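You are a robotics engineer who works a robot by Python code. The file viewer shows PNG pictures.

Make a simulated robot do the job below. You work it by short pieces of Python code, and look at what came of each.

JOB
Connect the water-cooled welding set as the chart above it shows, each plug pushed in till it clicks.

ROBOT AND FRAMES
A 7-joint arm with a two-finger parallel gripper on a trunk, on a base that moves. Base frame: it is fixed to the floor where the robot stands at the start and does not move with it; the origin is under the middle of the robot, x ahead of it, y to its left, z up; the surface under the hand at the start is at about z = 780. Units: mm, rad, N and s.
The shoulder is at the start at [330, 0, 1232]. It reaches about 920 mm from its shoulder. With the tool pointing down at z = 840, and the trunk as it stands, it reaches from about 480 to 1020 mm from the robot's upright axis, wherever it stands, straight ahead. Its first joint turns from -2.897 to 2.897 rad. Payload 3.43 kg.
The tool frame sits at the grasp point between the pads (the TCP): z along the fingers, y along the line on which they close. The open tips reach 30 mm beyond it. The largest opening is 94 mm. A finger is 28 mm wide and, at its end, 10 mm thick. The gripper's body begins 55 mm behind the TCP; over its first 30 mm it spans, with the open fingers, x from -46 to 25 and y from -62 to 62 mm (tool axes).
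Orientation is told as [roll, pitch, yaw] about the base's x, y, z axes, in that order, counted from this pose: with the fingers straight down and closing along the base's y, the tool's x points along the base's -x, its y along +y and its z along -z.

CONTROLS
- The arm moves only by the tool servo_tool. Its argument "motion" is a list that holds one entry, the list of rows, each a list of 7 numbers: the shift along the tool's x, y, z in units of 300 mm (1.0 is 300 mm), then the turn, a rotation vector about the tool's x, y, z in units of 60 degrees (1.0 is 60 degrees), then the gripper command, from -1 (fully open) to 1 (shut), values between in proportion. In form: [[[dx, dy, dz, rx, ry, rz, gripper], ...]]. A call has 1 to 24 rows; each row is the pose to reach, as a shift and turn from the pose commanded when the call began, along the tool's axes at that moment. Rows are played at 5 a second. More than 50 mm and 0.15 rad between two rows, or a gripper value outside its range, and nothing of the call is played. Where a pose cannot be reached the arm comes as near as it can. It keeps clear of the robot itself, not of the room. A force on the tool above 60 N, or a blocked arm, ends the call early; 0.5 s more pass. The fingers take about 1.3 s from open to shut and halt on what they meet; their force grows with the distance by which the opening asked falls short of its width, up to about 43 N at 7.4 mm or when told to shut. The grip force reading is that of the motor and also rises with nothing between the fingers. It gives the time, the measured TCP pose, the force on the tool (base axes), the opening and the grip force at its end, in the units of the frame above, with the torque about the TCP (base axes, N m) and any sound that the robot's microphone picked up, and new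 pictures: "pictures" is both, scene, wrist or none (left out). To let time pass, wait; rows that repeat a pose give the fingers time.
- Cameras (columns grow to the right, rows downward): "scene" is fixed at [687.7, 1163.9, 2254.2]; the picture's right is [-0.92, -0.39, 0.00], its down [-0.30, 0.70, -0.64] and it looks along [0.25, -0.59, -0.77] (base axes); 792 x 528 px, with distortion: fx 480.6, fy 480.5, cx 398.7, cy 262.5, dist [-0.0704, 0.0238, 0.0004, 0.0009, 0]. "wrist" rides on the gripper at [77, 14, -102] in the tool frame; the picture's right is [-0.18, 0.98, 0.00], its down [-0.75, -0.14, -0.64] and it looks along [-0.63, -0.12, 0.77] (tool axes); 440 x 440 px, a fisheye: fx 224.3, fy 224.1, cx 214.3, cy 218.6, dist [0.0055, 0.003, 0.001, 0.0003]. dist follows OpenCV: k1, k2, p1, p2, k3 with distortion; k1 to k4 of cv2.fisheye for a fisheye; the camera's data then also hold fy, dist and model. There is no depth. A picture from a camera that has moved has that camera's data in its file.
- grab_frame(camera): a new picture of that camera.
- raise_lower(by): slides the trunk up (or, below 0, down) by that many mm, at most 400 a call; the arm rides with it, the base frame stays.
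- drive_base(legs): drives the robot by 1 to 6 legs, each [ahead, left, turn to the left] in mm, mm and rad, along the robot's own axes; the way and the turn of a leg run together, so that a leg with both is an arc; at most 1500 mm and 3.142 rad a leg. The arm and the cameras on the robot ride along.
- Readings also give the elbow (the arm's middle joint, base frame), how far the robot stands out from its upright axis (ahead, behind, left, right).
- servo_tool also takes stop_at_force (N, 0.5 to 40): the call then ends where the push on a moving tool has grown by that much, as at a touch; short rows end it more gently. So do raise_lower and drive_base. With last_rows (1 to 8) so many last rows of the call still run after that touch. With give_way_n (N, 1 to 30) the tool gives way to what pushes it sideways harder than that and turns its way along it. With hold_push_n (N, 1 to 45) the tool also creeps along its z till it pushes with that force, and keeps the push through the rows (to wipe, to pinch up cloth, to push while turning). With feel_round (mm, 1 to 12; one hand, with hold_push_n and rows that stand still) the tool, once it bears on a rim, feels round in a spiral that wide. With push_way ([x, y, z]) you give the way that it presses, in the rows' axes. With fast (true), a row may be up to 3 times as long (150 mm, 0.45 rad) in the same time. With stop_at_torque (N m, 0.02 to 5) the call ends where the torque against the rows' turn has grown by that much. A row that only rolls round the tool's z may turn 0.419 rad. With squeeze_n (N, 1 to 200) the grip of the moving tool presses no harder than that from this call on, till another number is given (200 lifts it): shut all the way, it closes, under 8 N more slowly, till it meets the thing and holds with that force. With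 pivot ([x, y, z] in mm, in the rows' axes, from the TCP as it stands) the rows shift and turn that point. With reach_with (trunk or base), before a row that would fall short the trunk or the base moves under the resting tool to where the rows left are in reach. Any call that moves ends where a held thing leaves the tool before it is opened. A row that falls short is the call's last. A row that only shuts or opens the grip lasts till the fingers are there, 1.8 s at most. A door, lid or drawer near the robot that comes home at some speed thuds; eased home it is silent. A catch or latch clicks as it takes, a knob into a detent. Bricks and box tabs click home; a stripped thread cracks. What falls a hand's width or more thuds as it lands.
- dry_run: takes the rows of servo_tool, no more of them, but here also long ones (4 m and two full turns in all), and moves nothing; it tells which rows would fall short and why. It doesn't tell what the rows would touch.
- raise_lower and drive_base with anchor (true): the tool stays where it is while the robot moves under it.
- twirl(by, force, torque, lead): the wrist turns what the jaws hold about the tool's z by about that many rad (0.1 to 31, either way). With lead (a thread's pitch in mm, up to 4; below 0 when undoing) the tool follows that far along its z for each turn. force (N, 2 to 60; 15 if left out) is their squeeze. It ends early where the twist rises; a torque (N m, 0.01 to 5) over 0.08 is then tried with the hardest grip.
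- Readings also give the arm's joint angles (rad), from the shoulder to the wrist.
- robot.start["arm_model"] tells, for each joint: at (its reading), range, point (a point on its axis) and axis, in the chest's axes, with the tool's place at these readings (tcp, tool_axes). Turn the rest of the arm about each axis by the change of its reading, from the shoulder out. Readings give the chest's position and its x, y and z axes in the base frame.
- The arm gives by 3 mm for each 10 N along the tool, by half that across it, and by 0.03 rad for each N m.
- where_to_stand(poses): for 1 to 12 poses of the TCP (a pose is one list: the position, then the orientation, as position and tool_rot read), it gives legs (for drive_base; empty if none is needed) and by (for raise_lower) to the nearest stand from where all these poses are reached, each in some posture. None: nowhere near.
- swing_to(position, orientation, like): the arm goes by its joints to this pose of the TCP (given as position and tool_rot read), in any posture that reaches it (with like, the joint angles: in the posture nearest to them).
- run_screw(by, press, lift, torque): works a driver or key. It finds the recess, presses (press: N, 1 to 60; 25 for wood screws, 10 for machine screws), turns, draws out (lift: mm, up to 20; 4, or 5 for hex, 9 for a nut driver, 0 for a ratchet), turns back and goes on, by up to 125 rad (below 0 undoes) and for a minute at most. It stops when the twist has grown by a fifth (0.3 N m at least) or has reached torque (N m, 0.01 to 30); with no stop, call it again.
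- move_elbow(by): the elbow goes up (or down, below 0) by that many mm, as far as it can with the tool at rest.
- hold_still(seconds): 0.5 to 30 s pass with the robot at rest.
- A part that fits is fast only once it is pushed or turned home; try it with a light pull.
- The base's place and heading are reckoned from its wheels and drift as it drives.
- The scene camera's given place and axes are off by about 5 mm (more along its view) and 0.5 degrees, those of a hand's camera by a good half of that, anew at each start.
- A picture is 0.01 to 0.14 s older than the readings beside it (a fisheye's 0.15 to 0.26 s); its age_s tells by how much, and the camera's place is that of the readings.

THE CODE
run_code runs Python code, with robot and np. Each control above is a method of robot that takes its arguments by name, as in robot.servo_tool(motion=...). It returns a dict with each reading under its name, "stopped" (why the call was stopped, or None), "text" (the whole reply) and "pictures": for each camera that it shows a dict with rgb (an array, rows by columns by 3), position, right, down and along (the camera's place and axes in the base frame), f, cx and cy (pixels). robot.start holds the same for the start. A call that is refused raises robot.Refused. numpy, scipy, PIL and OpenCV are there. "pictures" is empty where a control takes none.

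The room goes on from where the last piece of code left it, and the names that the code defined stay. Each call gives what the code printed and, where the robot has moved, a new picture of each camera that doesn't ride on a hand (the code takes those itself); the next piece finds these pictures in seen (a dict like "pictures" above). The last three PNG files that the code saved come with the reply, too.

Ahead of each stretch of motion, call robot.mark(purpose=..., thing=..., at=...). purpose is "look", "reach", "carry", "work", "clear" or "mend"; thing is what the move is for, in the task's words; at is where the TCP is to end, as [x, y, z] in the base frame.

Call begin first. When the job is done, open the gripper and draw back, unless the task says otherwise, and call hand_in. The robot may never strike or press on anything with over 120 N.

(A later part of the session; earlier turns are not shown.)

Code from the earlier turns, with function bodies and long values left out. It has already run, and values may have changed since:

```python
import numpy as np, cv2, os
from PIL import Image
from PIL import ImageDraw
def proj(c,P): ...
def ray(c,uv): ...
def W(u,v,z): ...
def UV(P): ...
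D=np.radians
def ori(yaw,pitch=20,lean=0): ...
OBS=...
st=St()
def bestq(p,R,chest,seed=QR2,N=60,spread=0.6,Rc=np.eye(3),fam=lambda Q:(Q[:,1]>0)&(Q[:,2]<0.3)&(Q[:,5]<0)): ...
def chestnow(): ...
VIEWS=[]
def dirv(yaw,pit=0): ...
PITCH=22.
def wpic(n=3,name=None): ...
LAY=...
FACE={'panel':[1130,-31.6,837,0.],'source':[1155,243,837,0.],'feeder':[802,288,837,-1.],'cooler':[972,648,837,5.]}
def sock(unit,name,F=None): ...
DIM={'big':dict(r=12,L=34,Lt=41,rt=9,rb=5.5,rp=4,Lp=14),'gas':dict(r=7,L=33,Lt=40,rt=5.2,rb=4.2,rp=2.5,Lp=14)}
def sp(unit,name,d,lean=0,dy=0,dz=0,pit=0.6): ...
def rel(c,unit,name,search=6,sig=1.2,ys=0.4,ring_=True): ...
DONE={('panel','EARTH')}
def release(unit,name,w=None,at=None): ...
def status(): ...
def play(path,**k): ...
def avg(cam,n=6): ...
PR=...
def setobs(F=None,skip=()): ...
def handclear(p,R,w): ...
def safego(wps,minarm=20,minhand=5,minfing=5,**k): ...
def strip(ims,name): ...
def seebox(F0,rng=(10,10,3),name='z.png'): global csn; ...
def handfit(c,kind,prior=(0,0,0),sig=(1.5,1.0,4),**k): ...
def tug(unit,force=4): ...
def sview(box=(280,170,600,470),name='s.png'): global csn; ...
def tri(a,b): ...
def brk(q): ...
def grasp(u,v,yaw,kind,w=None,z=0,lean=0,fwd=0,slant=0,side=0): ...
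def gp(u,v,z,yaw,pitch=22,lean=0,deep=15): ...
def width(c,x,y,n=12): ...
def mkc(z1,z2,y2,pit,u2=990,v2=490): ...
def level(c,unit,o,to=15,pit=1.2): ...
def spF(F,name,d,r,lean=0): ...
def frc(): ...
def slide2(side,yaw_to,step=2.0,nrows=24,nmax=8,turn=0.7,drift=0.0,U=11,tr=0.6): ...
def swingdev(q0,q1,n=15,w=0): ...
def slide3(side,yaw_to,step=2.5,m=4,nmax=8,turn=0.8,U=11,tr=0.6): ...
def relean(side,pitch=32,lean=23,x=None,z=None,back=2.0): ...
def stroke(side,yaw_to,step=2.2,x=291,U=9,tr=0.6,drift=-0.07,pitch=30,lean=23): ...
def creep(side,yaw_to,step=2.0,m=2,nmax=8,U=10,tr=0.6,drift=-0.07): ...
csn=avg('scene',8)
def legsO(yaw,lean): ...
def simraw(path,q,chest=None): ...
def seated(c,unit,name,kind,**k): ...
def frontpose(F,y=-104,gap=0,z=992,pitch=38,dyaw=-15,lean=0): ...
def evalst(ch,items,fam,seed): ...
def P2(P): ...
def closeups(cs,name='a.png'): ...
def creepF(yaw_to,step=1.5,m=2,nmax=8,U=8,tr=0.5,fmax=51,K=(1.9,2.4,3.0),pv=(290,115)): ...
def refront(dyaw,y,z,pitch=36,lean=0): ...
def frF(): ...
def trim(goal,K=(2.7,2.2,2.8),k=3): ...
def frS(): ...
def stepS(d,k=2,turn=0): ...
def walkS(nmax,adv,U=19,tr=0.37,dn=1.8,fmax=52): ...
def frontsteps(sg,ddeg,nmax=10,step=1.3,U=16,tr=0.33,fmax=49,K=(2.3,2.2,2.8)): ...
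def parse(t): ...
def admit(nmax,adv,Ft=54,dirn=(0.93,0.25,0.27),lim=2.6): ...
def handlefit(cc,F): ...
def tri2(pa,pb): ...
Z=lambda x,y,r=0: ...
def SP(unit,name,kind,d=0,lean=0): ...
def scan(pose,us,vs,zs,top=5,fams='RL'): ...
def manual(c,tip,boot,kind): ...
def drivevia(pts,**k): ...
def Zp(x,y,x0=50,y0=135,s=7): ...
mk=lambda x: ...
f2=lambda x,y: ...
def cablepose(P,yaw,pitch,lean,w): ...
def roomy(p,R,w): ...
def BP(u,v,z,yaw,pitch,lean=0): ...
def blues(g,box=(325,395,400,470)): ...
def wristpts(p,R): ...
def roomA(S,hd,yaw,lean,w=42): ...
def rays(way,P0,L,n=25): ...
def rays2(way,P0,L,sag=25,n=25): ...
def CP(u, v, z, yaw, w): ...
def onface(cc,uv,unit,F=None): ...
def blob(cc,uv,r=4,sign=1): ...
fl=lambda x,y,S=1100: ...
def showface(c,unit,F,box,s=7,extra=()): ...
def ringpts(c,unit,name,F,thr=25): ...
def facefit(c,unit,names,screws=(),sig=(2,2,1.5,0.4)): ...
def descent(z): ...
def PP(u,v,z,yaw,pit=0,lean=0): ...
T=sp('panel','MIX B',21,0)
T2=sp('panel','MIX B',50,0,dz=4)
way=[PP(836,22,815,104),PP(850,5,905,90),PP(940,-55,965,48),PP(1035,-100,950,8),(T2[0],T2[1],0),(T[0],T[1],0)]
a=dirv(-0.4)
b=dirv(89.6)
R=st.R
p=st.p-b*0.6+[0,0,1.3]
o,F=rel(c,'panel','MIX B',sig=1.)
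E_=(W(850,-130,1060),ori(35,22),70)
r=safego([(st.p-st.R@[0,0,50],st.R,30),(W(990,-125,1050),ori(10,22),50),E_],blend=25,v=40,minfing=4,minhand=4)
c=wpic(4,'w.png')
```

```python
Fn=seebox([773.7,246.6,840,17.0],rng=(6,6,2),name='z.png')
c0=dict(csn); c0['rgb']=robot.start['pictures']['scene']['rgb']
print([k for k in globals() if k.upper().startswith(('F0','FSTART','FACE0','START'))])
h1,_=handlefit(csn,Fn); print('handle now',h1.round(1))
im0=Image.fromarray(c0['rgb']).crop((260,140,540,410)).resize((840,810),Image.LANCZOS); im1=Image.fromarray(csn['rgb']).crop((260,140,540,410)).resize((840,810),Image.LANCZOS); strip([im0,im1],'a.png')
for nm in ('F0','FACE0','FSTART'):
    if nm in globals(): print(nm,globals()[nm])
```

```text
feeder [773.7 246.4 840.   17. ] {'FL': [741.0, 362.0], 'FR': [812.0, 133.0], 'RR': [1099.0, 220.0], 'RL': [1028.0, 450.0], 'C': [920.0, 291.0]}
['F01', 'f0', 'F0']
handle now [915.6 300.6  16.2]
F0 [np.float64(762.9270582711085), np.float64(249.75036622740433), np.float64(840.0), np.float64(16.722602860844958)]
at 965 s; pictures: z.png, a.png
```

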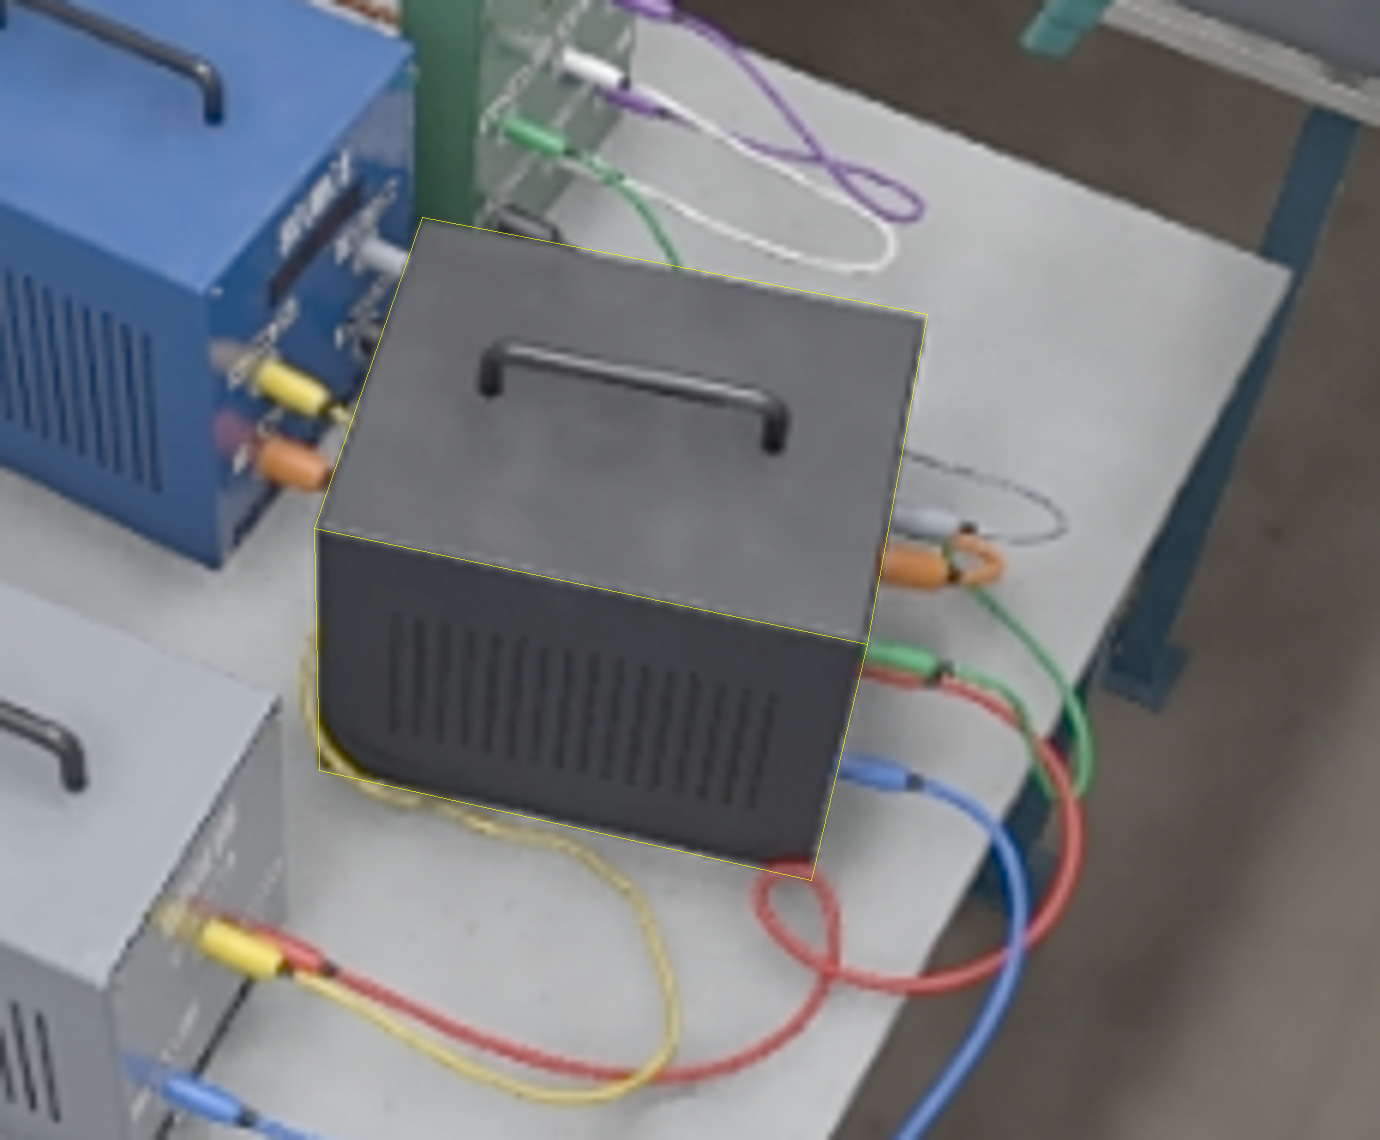

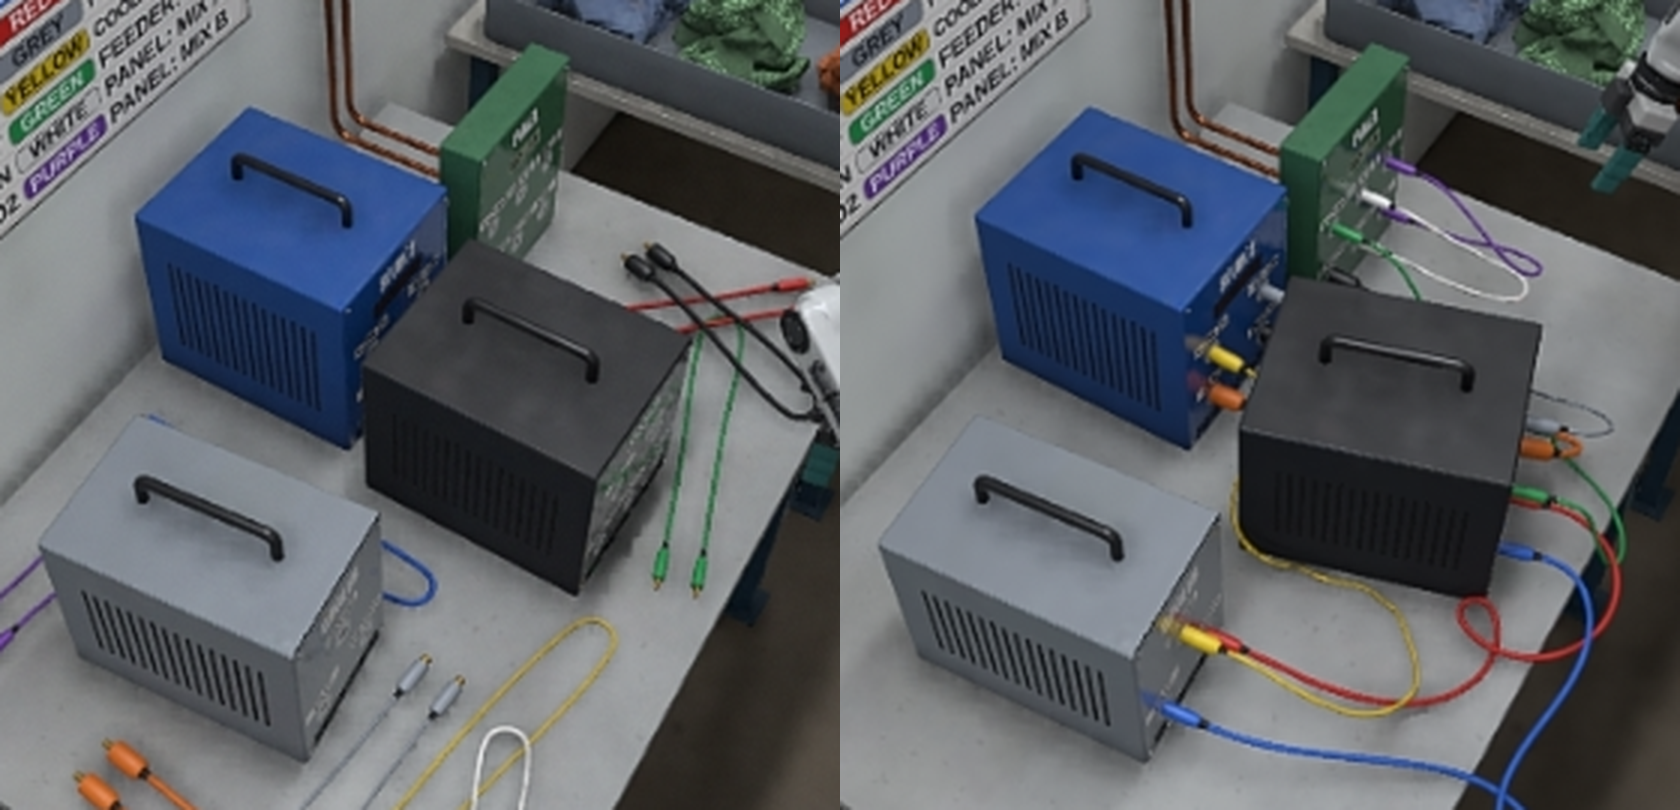

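```python
h0,_=handlefit(c0,[808,272,840,-1.]); print('handle at start',h0.round(1),'shift',np.linalg.norm(h1[:2]-h0[:2]).round(1),'turn',(h1[2]-h0[2]).round(1))
def crop(cc,unit,name,r=30,s=6):
    uv=proj(cc,W(*sock(unit,name))-dirv(FACE[unit][3])*15).round().astype(int); x0,y0=np.clip(uv-r,0,440-2*r)
    im=Image.fromarray((255*(cc['rgb'][y0:y0+2*r,x0:x0+2*r][::-1,::-1]/255.)**0.75).astype(np.uint8)).resize((2*r*s,2*r*s),Image.BICUBIC); ImageDraw.Draw(im).text((4,4),unit+' '+name,fill=(255,255,0)); return im
def near(u,v,z,tol=25):
    return [x for x in VIEWS[-70:] if np.linalg.norm(UV(x['tp'])-[u,v,z])<tol][-1]
side=near(755,465,840); fin=VIEWS[-1]; hov_=near(846,-17,882,40); pn=near(1060,-138,903,30); lane=near(937,521,890,30); ob=near(778,829,872,30)
rows=[[crop(side,'feeder','GAS'),crop(side,'feeder','WATER OUT'),crop(fin,'feeder','CONTROL'),crop(fin,'feeder','POWER'),crop(near(690,306,858,40),'feeder','WATER IN')],
      [crop(hov_,'source','FEEDER'),crop(hov_,'source','MINUS'),crop(pn,'panel','MIX OUT'),crop(pn,'panel','MIX A'),crop(pn,'panel','EARTH')],
      [crop(pn,'panel','ARGON'),crop(lane,'cooler','RETURN'),crop(side,'cooler','SIGNAL'),crop(ob,'cooler','OUT'),crop(fin,'panel','CO2')]]
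big=Image.new('RGB',(1800,1080))
for i,r_ in enumerate(rows):
    for j,im in enumerate(r_): big.paste(im,(j*360,i*360))
big.save('a.png')
```

```text
handle at start [957.4 283.5  -2.3] shift 45.2 turn 18.4
at 965 s; pictures: a.png
```

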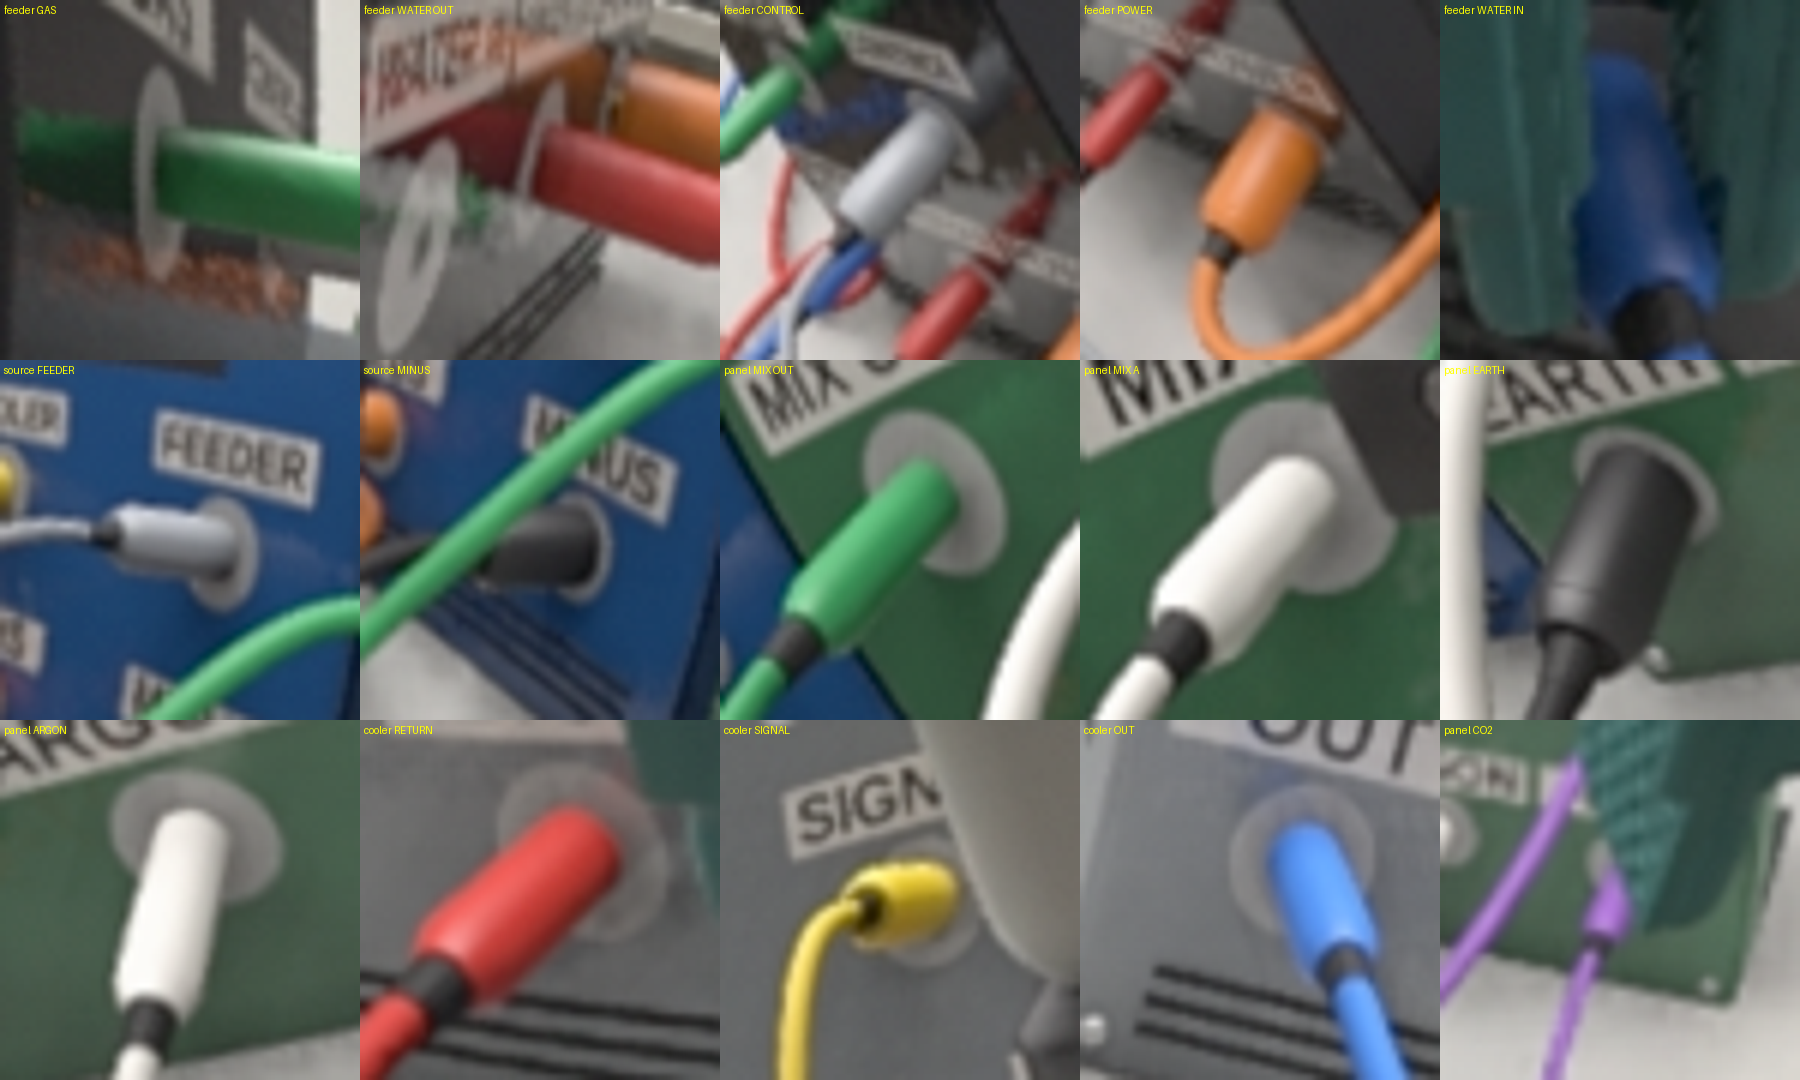

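```python
side2=near(752,485,838,15)
def crop2(cc,unit,name,r=18,s=16,back=0):
    uv=proj(cc,W(*sock(unit,name))-dirv(FACE[unit][3])*back).round().astype(int); x0,y0=np.clip(uv-r,0,440-2*r)
    return Image.fromarray((255*(cc['rgb'][y0:y0+2*r,x0:x0+2*r][::-1,::-1]/255.)**0.75).astype(np.uint8)).resize((2*r*s,2*r*s),Image.BICUBIC)
strip([crop2(side,'feeder','POWER'),crop2(side2,'feeder','POWER'),crop2(fin,'feeder','POWER')],'a.png')
hi_=near(868,-12,1295,45); print(UV(hi_['tp']).round())
mid_=near(866,-195,1150,40)
strip([crop2(hi_,'feeder','POWER',24,12,15),crop2(mid_,'feeder','POWER',24,12,15),crop2(near(690,306,858,40),'feeder','POWER',24,12,15)],'b.png')
for cc in (side,side2,fin,hi_,mid_):
    d=UV(cc['position'])-sock('feeder','POWER'); y=D(FACE['feeder'][3]); print('camera before face',round(-(d[0]*np.cos(y)+d[1]*np.sin(y))),'dist',np.linalg.norm(d).round())
```

```text
[ 864.  -22. 1289.]
camera before face 57 dist 353.0
camera before face 49 dist 381.0
camera before face 147 dist 465.0
camera before face 41 dist 586.0
camera before face 93 dist 615.0
at 965 s; pictures: a.png, b.png
```

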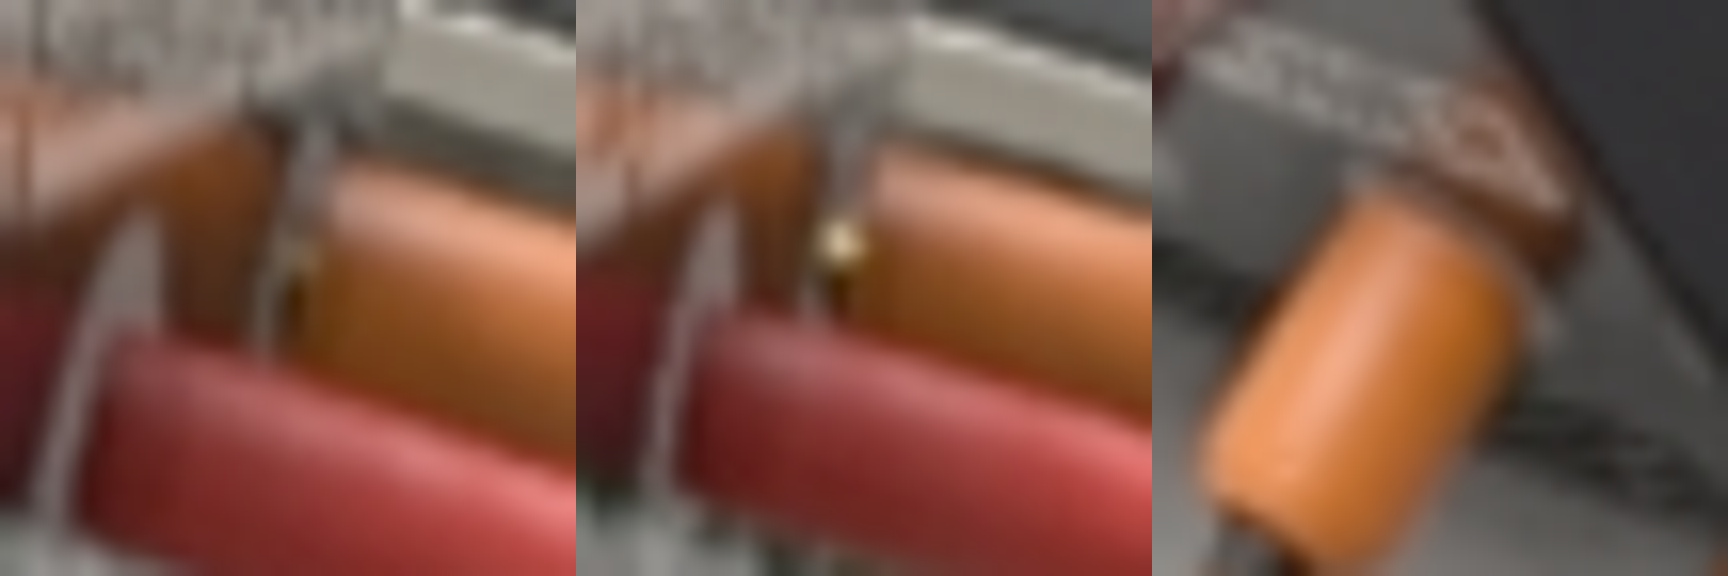

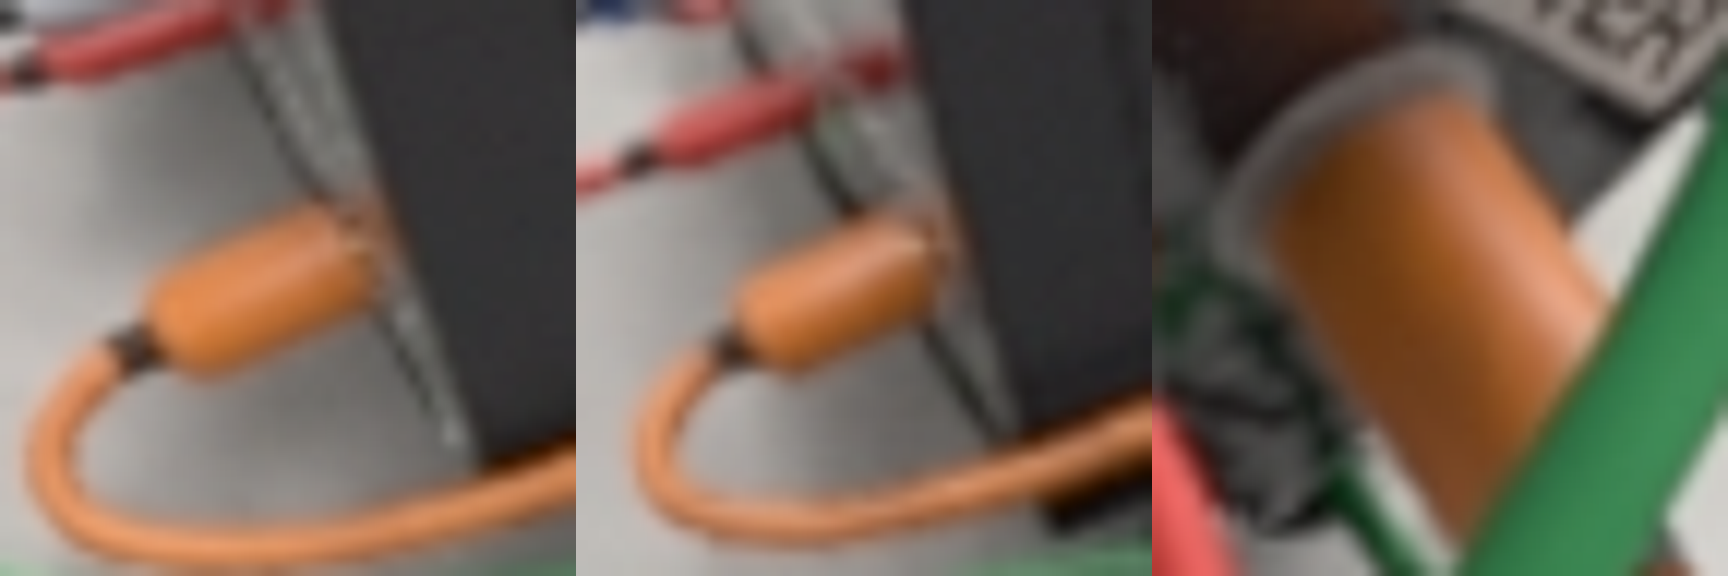

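```python
print(DIM); print(DONE); print(FACE)
status()
```

```text
{'big': {'r': 12.15, 'L': 34.7, 'Lt': 41.7, 'rt': 9, 'rb': 5.7, 'rp': 4, 'Lp': 14.5}, 'gas': {'r': 7, 'L': 34.7, 'Lt': 41.7, 'rt': 5.2, 'rb': 4.4, 'rp': 2.75, 'Lp': 14}, 'water': {'r': 8, 'L': 34.7, 'Lt': 41.7, 'rt': 6, 'rb': 5.2, 'rp': 3, 'Lp': 14}, 'sig': {'r': 9, 'L': 34.7, 'Lt': 41.7, 'rt': 6.75, 'rb': 4.3, 'rp': 5, 'Lp': 10}, 'or': {'r': 12.8, 'L': 34.7, 'Lt': 41.7, 'rt': 9.5, 'rb': 6.4, 'rp': 4, 'Lp': 14}}
{('panel', 'MIX B'), ('feeder', 'GAS'), ('source', 'FEEDER'), ('cooler', 'RETURN'), ('panel', 'MIX A'), ('panel', 'EARTH'), ('source', 'PLUS'), ('feeder', 'CONTROL'), ('cooler', 'SIGNAL'), ('feeder', 'POWER'), ('panel', 'CO2'), ('source', 'MINUS'), ('panel', 'ARGON'), ('feeder', 'WATER IN'), ('feeder', 'WATER OUT'), ('panel', 'MIX OUT'), ('source', 'COOLER'), ('cooler', 'OUT')}
{'panel': [1130.8, -31.0, 839.2, -0.5], 'source': [1152.4, 242.2, 839.8, 0.2], 'feeder': [771.3, 248.8, 840.2, 16.4], 'cooler': [np.float64(969.3894599637064), np.float64(642.5970170071679), np.float64(839.8046581457002), np.float64(5.589095281580583)]}
t965.5 S [ 870.4 -113.4 1032.7] F [-0.4  0.2  0.7] M [-0.02 -0.01  0.03] w 69.9 0.0 q [ 0.78  1.26 -1.96  2.28  0.74 -1.33  1.15] elb [ 736. -510. 1269.] sh [ 435. -326. 1397.] clr (341, 'wristax', 'feeder') |  ['stops so far: 9, the hardest at 82 N']
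at 965 s; pictures: none, as the robot has not moved
```

```python
print(LAY)
ims=[]
for cc in (side,side2):
    print(cc.keys(), UV(cc['position']))
    ims.append(np.hstack([np.array(crop2(cc,'feeder',n,r=18,s=12,back=6)) for n in ('POWER','CONTROL','WATER OUT','GAS')]))
Image.fromarray(np.vstack(ims)).save('a.png')
Image.fromarray(side2['rgb'][::-1,::-1]).resize((1100,1100),Image.BICUBIC).save('b.png')
c=robot.grab_frame(camera='scene')['pictures']['scene']
Image.fromarray(c['rgb']).resize((1584,1056),Image.BICUBIC).save('c.png')
```

```text
{'panel': {'EARTH': (75, 0), 'ARGON': (0, 0), 'CO2': (-75, 0), 'MIX OUT': (75, 90), 'MIX A': (0, 90), 'MIX B': (-75, 90)}, 'source': {'PLUS': (60, 0), 'MINUS': (-60, 0), 'COOLER': (60, 80), 'FEEDER': (-60, 80)}, 'feeder': {'WATER IN': (75, 0), 'WATER OUT': (0, 0), 'POWER': (-75, 0), 'GAS': (50, 80), 'CONTROL': (-50, 80)}, 'cooler': {'OUT': (50, 0), 'RETURN': (-50, 0), 'SIGNAL': (0, 80)}}
dict_keys(['position', 'right', 'down', 'along', 'f', 'cx', 'cy', 'fy', 'dist', 'model', 'age_s', 'rgb', 'tp2', 'tR2', 'tp', 'tR', 'w', 'base']) [641.00629607 490.23893858 900.73437675]
dict_keys(['position', 'right', 'down', 'along', 'f', 'cx', 'cy', 'fy', 'dist', 'model', 'age_s', 'rgb', 'tp2', 'tR2', 'tp', 'tR', 'w', 'base']) [640.47504201 520.98932507 901.54927355]
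at 965 s; pictures: a.png, b.png, c.png
```

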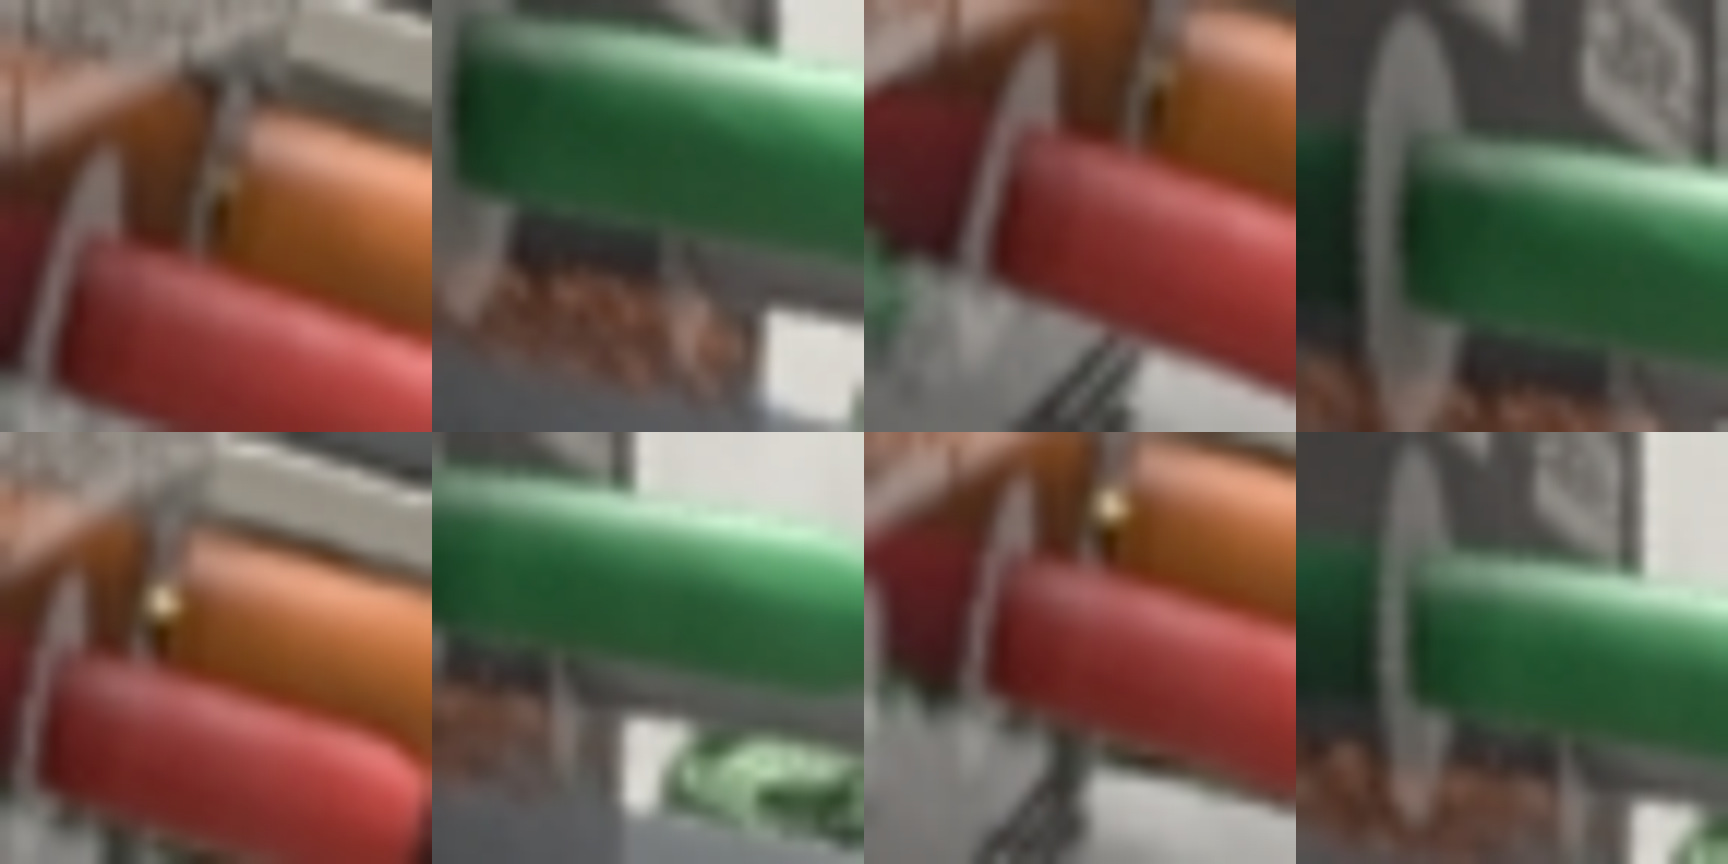

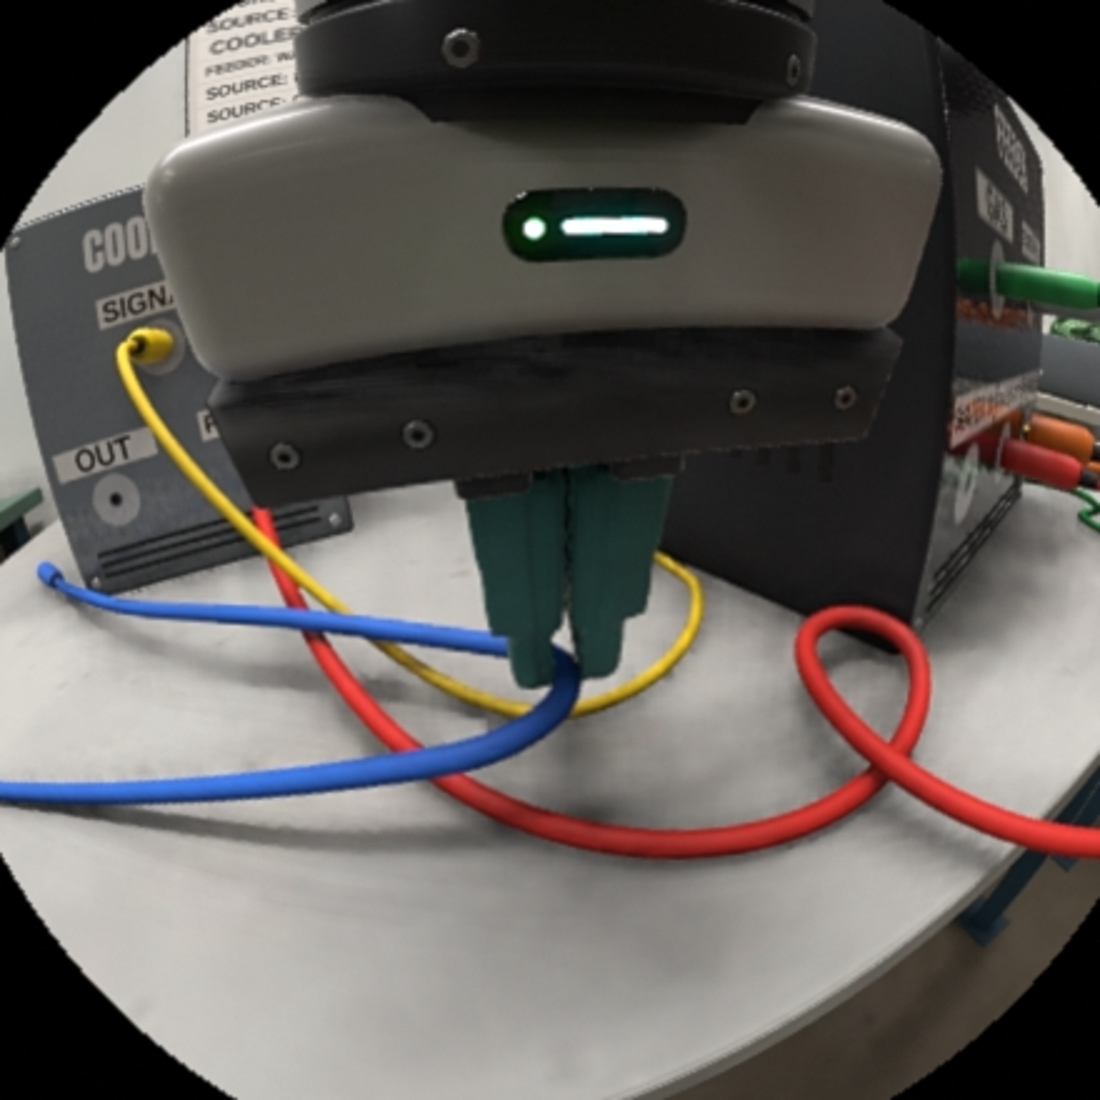

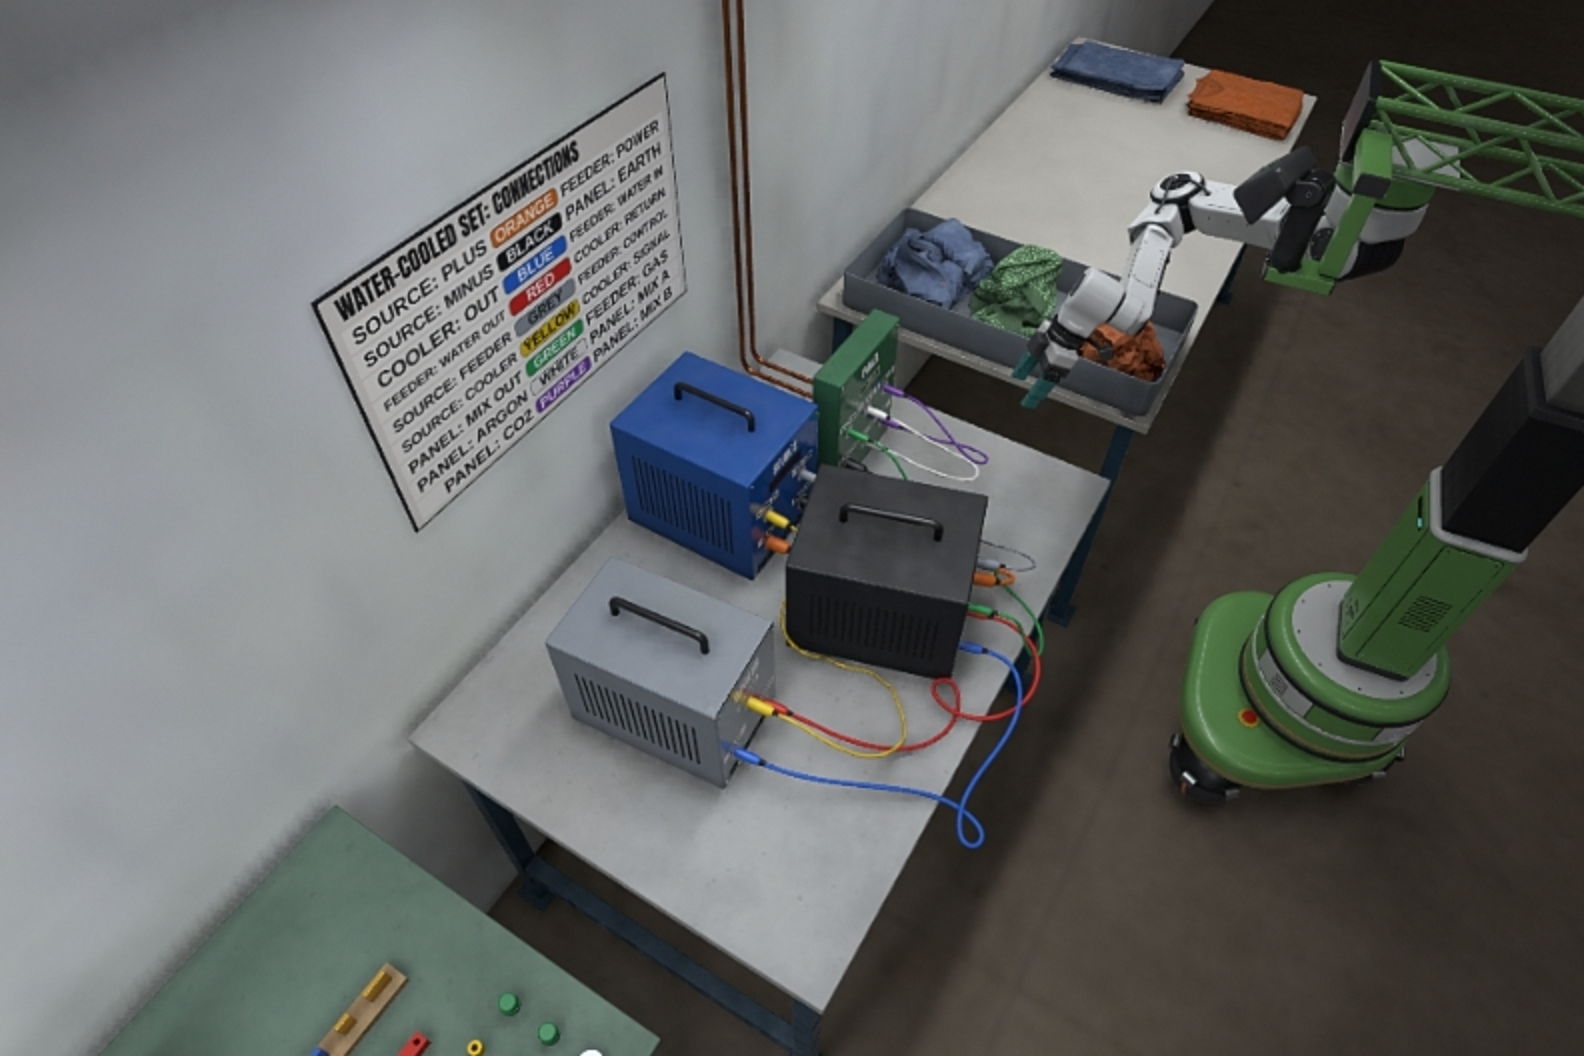

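```python
print(PITCH, PR)
st.hx=np.zeros(3) if np.ndim(st.hx)==0 else st.hx
print(st.hx)
setobs(skip=[('feeder','POWER')])
ch,Rc=chestnow(); print(UV(ch))
for lean in (20,30,35,40,45,55):
    p,R=SP('feeder','POWER','or',2,lean)
    print(lean,UV(p).round(0),handclear(p,R,44),bestq(p,R,ch,Rc=Rc)[1:], np.round(bestq(p,R,ch,Rc=Rc)[0],2) if bestq(p,R,ch,Rc=Rc)[0] is not None else None)
c=avg('scene',12)
Image.fromarray(c['rgb']).crop((360,225,540,345)).resize((1620,1080),Image.LANCZOS).save('a.png')
cw=wpic(3,'b.png')
```

```text
22.0 {'EARTH': 12, 'PLUS': 12, 'MINUS': 12, 'POWER': 12, 'CONTROL': 9, 'SIGNAL': 9, 'FEEDER': 9, 'COOLER': 9, 'WATER IN': 8, 'WATER OUT': 8, 'OUT': 8, 'RETURN': 8}
[0. 0. 0. 0. 0.]
[ 435.06250694 -326.32810168 1397.1       ]
20 [764. 161. 860.] {'body': (-5, 'pCONTROL'), 'cam': (80, 'pCONTROL'), 'fing': (8, 'feeder')} (np.float64(1.0355412870643925), np.float64(71.71560465266171), np.float64(0.9837389091680668)) [-0.06  0.61 -1.54  1.37  0.26 -1.02  1.52]
30 [765. 157. 859.] {'body': (2, 'pCONTROL'), 'cam': (89, 'pCONTROL'), 'fing': (8, 'feeder')} (np.float64(1.188338933643645), np.float64(82.29986603761442), np.float64(1.1254897243764344)) [ 0.01  0.46 -1.41  1.4   0.23 -0.88  1.37]
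35 [765. 156. 858.] {'body': (6, 'pCONTROL'), 'cam': (94, 'pCONTROL'), 'fing': (8, 'feeder')} (np.float64(1.303201813059134), np.float64(90.3101208561219), np.float64(1.155206071931444)) [ 0.06  0.42 -1.38  1.41  0.25 -0.8   1.31]
40 [765. 155. 857.] {'body': (11, 'feeder'), 'cam': (99, 'pCONTROL'), 'fing': (8, 'feeder')} (np.float64(1.4273267211635867), np.float64(98.99139561657122), np.float64(1.1514070047531155)) [ 0.1   0.38 -1.38  1.41  0.29 -0.71  1.26]
45 [766. 153. 855.] {'body': (11, 'feeder'), 'cam': (104, 'pCONTROL'), 'fing': (8, 'feeder')} (np.float64(1.5542932782364585), np.float64(107.86747818418951), np.float64(1.1531512873538587)) [ 0.16  0.37 -1.41  1.41  0.36 -0.62  1.21]
55 [767. 151. 853.] {'body': (11, 'feeder'), 'cam': (112, 'pCONTROL'), 'fing': (8, 'feeder')} (np.float64(1.7967773435284113), np.float64(124.81176204573285), np.float64(1.1671975412417974)) [ 0.22  0.33 -1.4   1.4   0.58 -0.47  1.01]
at 965 s; pictures: a.png, b.png
```

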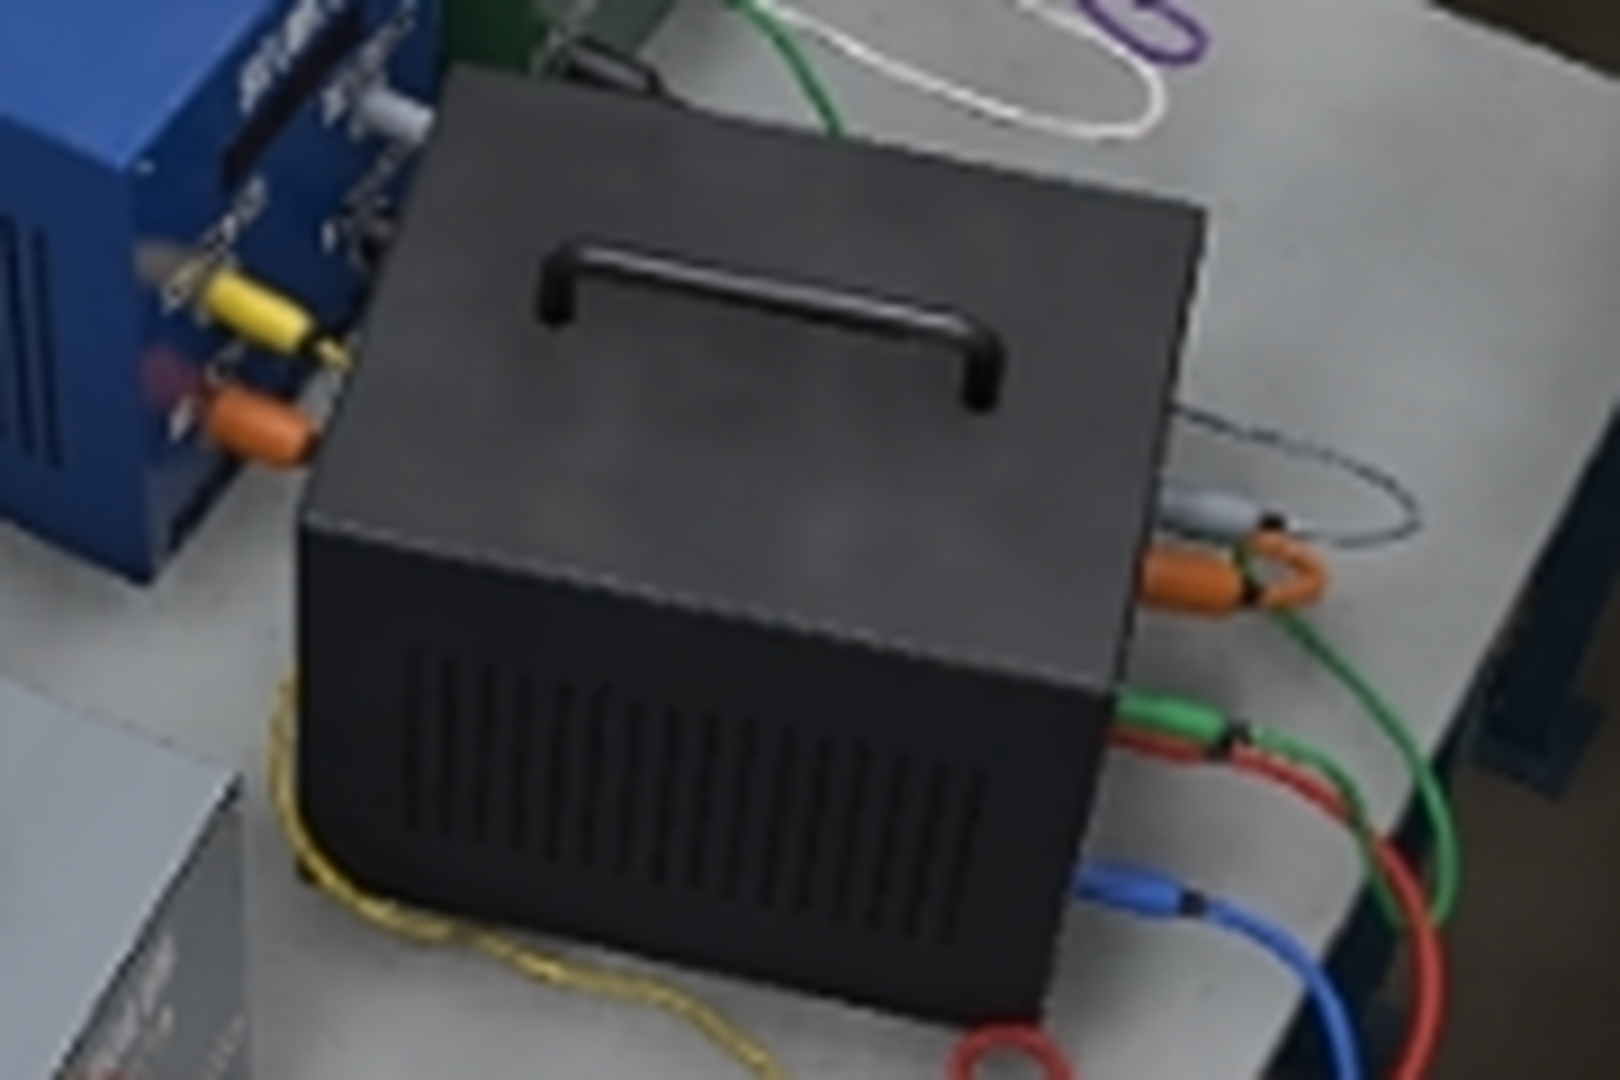

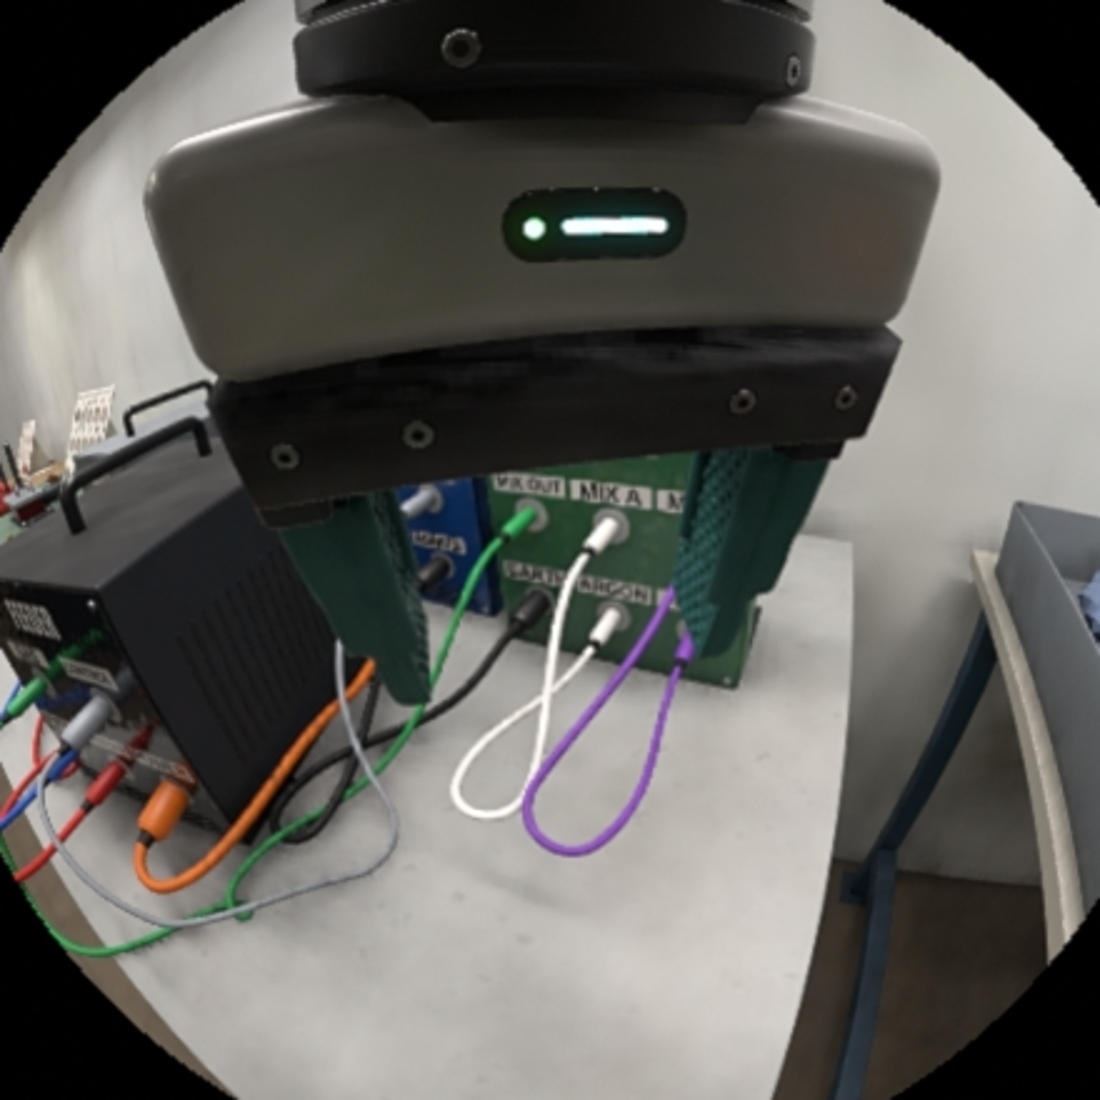

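```python
def tri(wpts,spts):
    s=np.array(spts,float)/9+[360,225]-0.5
    t=np.linspace(0,len(s)-1,200); S=np.c_[np.interp(t,range(len(s)),s[:,0]),np.interp(t,range(len(s)),s[:,1])]
    out=[]
    for x,y in wpts:
        uv=np.array([439.5-x/2.5,439.5-y/2.5]); r=ray(cw,uv); r=np.ravel(r); L=np.arange(150,600,2.); P=cw['position']+L[:,None]*r
        Q=np.array([proj(c,p) for p in P]); d=np.linalg.norm(Q[:,None]-S[None],axis=2).min(1); d[P[:,2]<775]=99; i=d.argmin(); out.append(UV(P[i])); print((x,y),UV(P[i]).round(),round(d[i],1))
    return np.array(out)
GREY=tri([(60,755),(42,800),(45,840),(75,885),(130,915),(180,925),(240,910),(300,885),(360,870)],[(1270,522),(1290,530),(1340,545),(1400,535),(1418,515),(1390,480),(1330,455),(1260,435),(1180,410)])
print()
ORA=tri([(143,845),(142,872),(165,887),(195,875)],[(1250,592),(1290,600),(1320,580),(1305,555),(1260,542)])
print(UV(cw['position']))
strip([crop2(cw,'feeder',n,r=20,s=12,back=15) for n in ('POWER','CONTROL','WATER OUT')],'a.png')
```

```text
(60, 755) [741. 159. 936.] 0.0
(42, 800) [714. 149. 926.] 0.1
(45, 840) [698. 147. 904.] 0.1
(75, 885) [695. 123. 883.] 1.5
(130, 915) [708. 109. 848.] 0.1
(180, 925) [728.  79. 842.] 0.1
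(240, 910) [764.  68. 825.] 0.1
(300, 885) [806.  59. 808.] 0.2
(360, 870) [844.  42. 790.] 5.0

(143, 845) [748. 144. 852.] 0.0
(142, 872) [733. 147. 832.] 0.1
(165, 887) [738. 138. 816.] 0.0
(195, 875) [761. 120. 821.] 0.4
[ 746.06430176 -184.57145621 1129.50955806]
at 965 s; pictures: a.png
```

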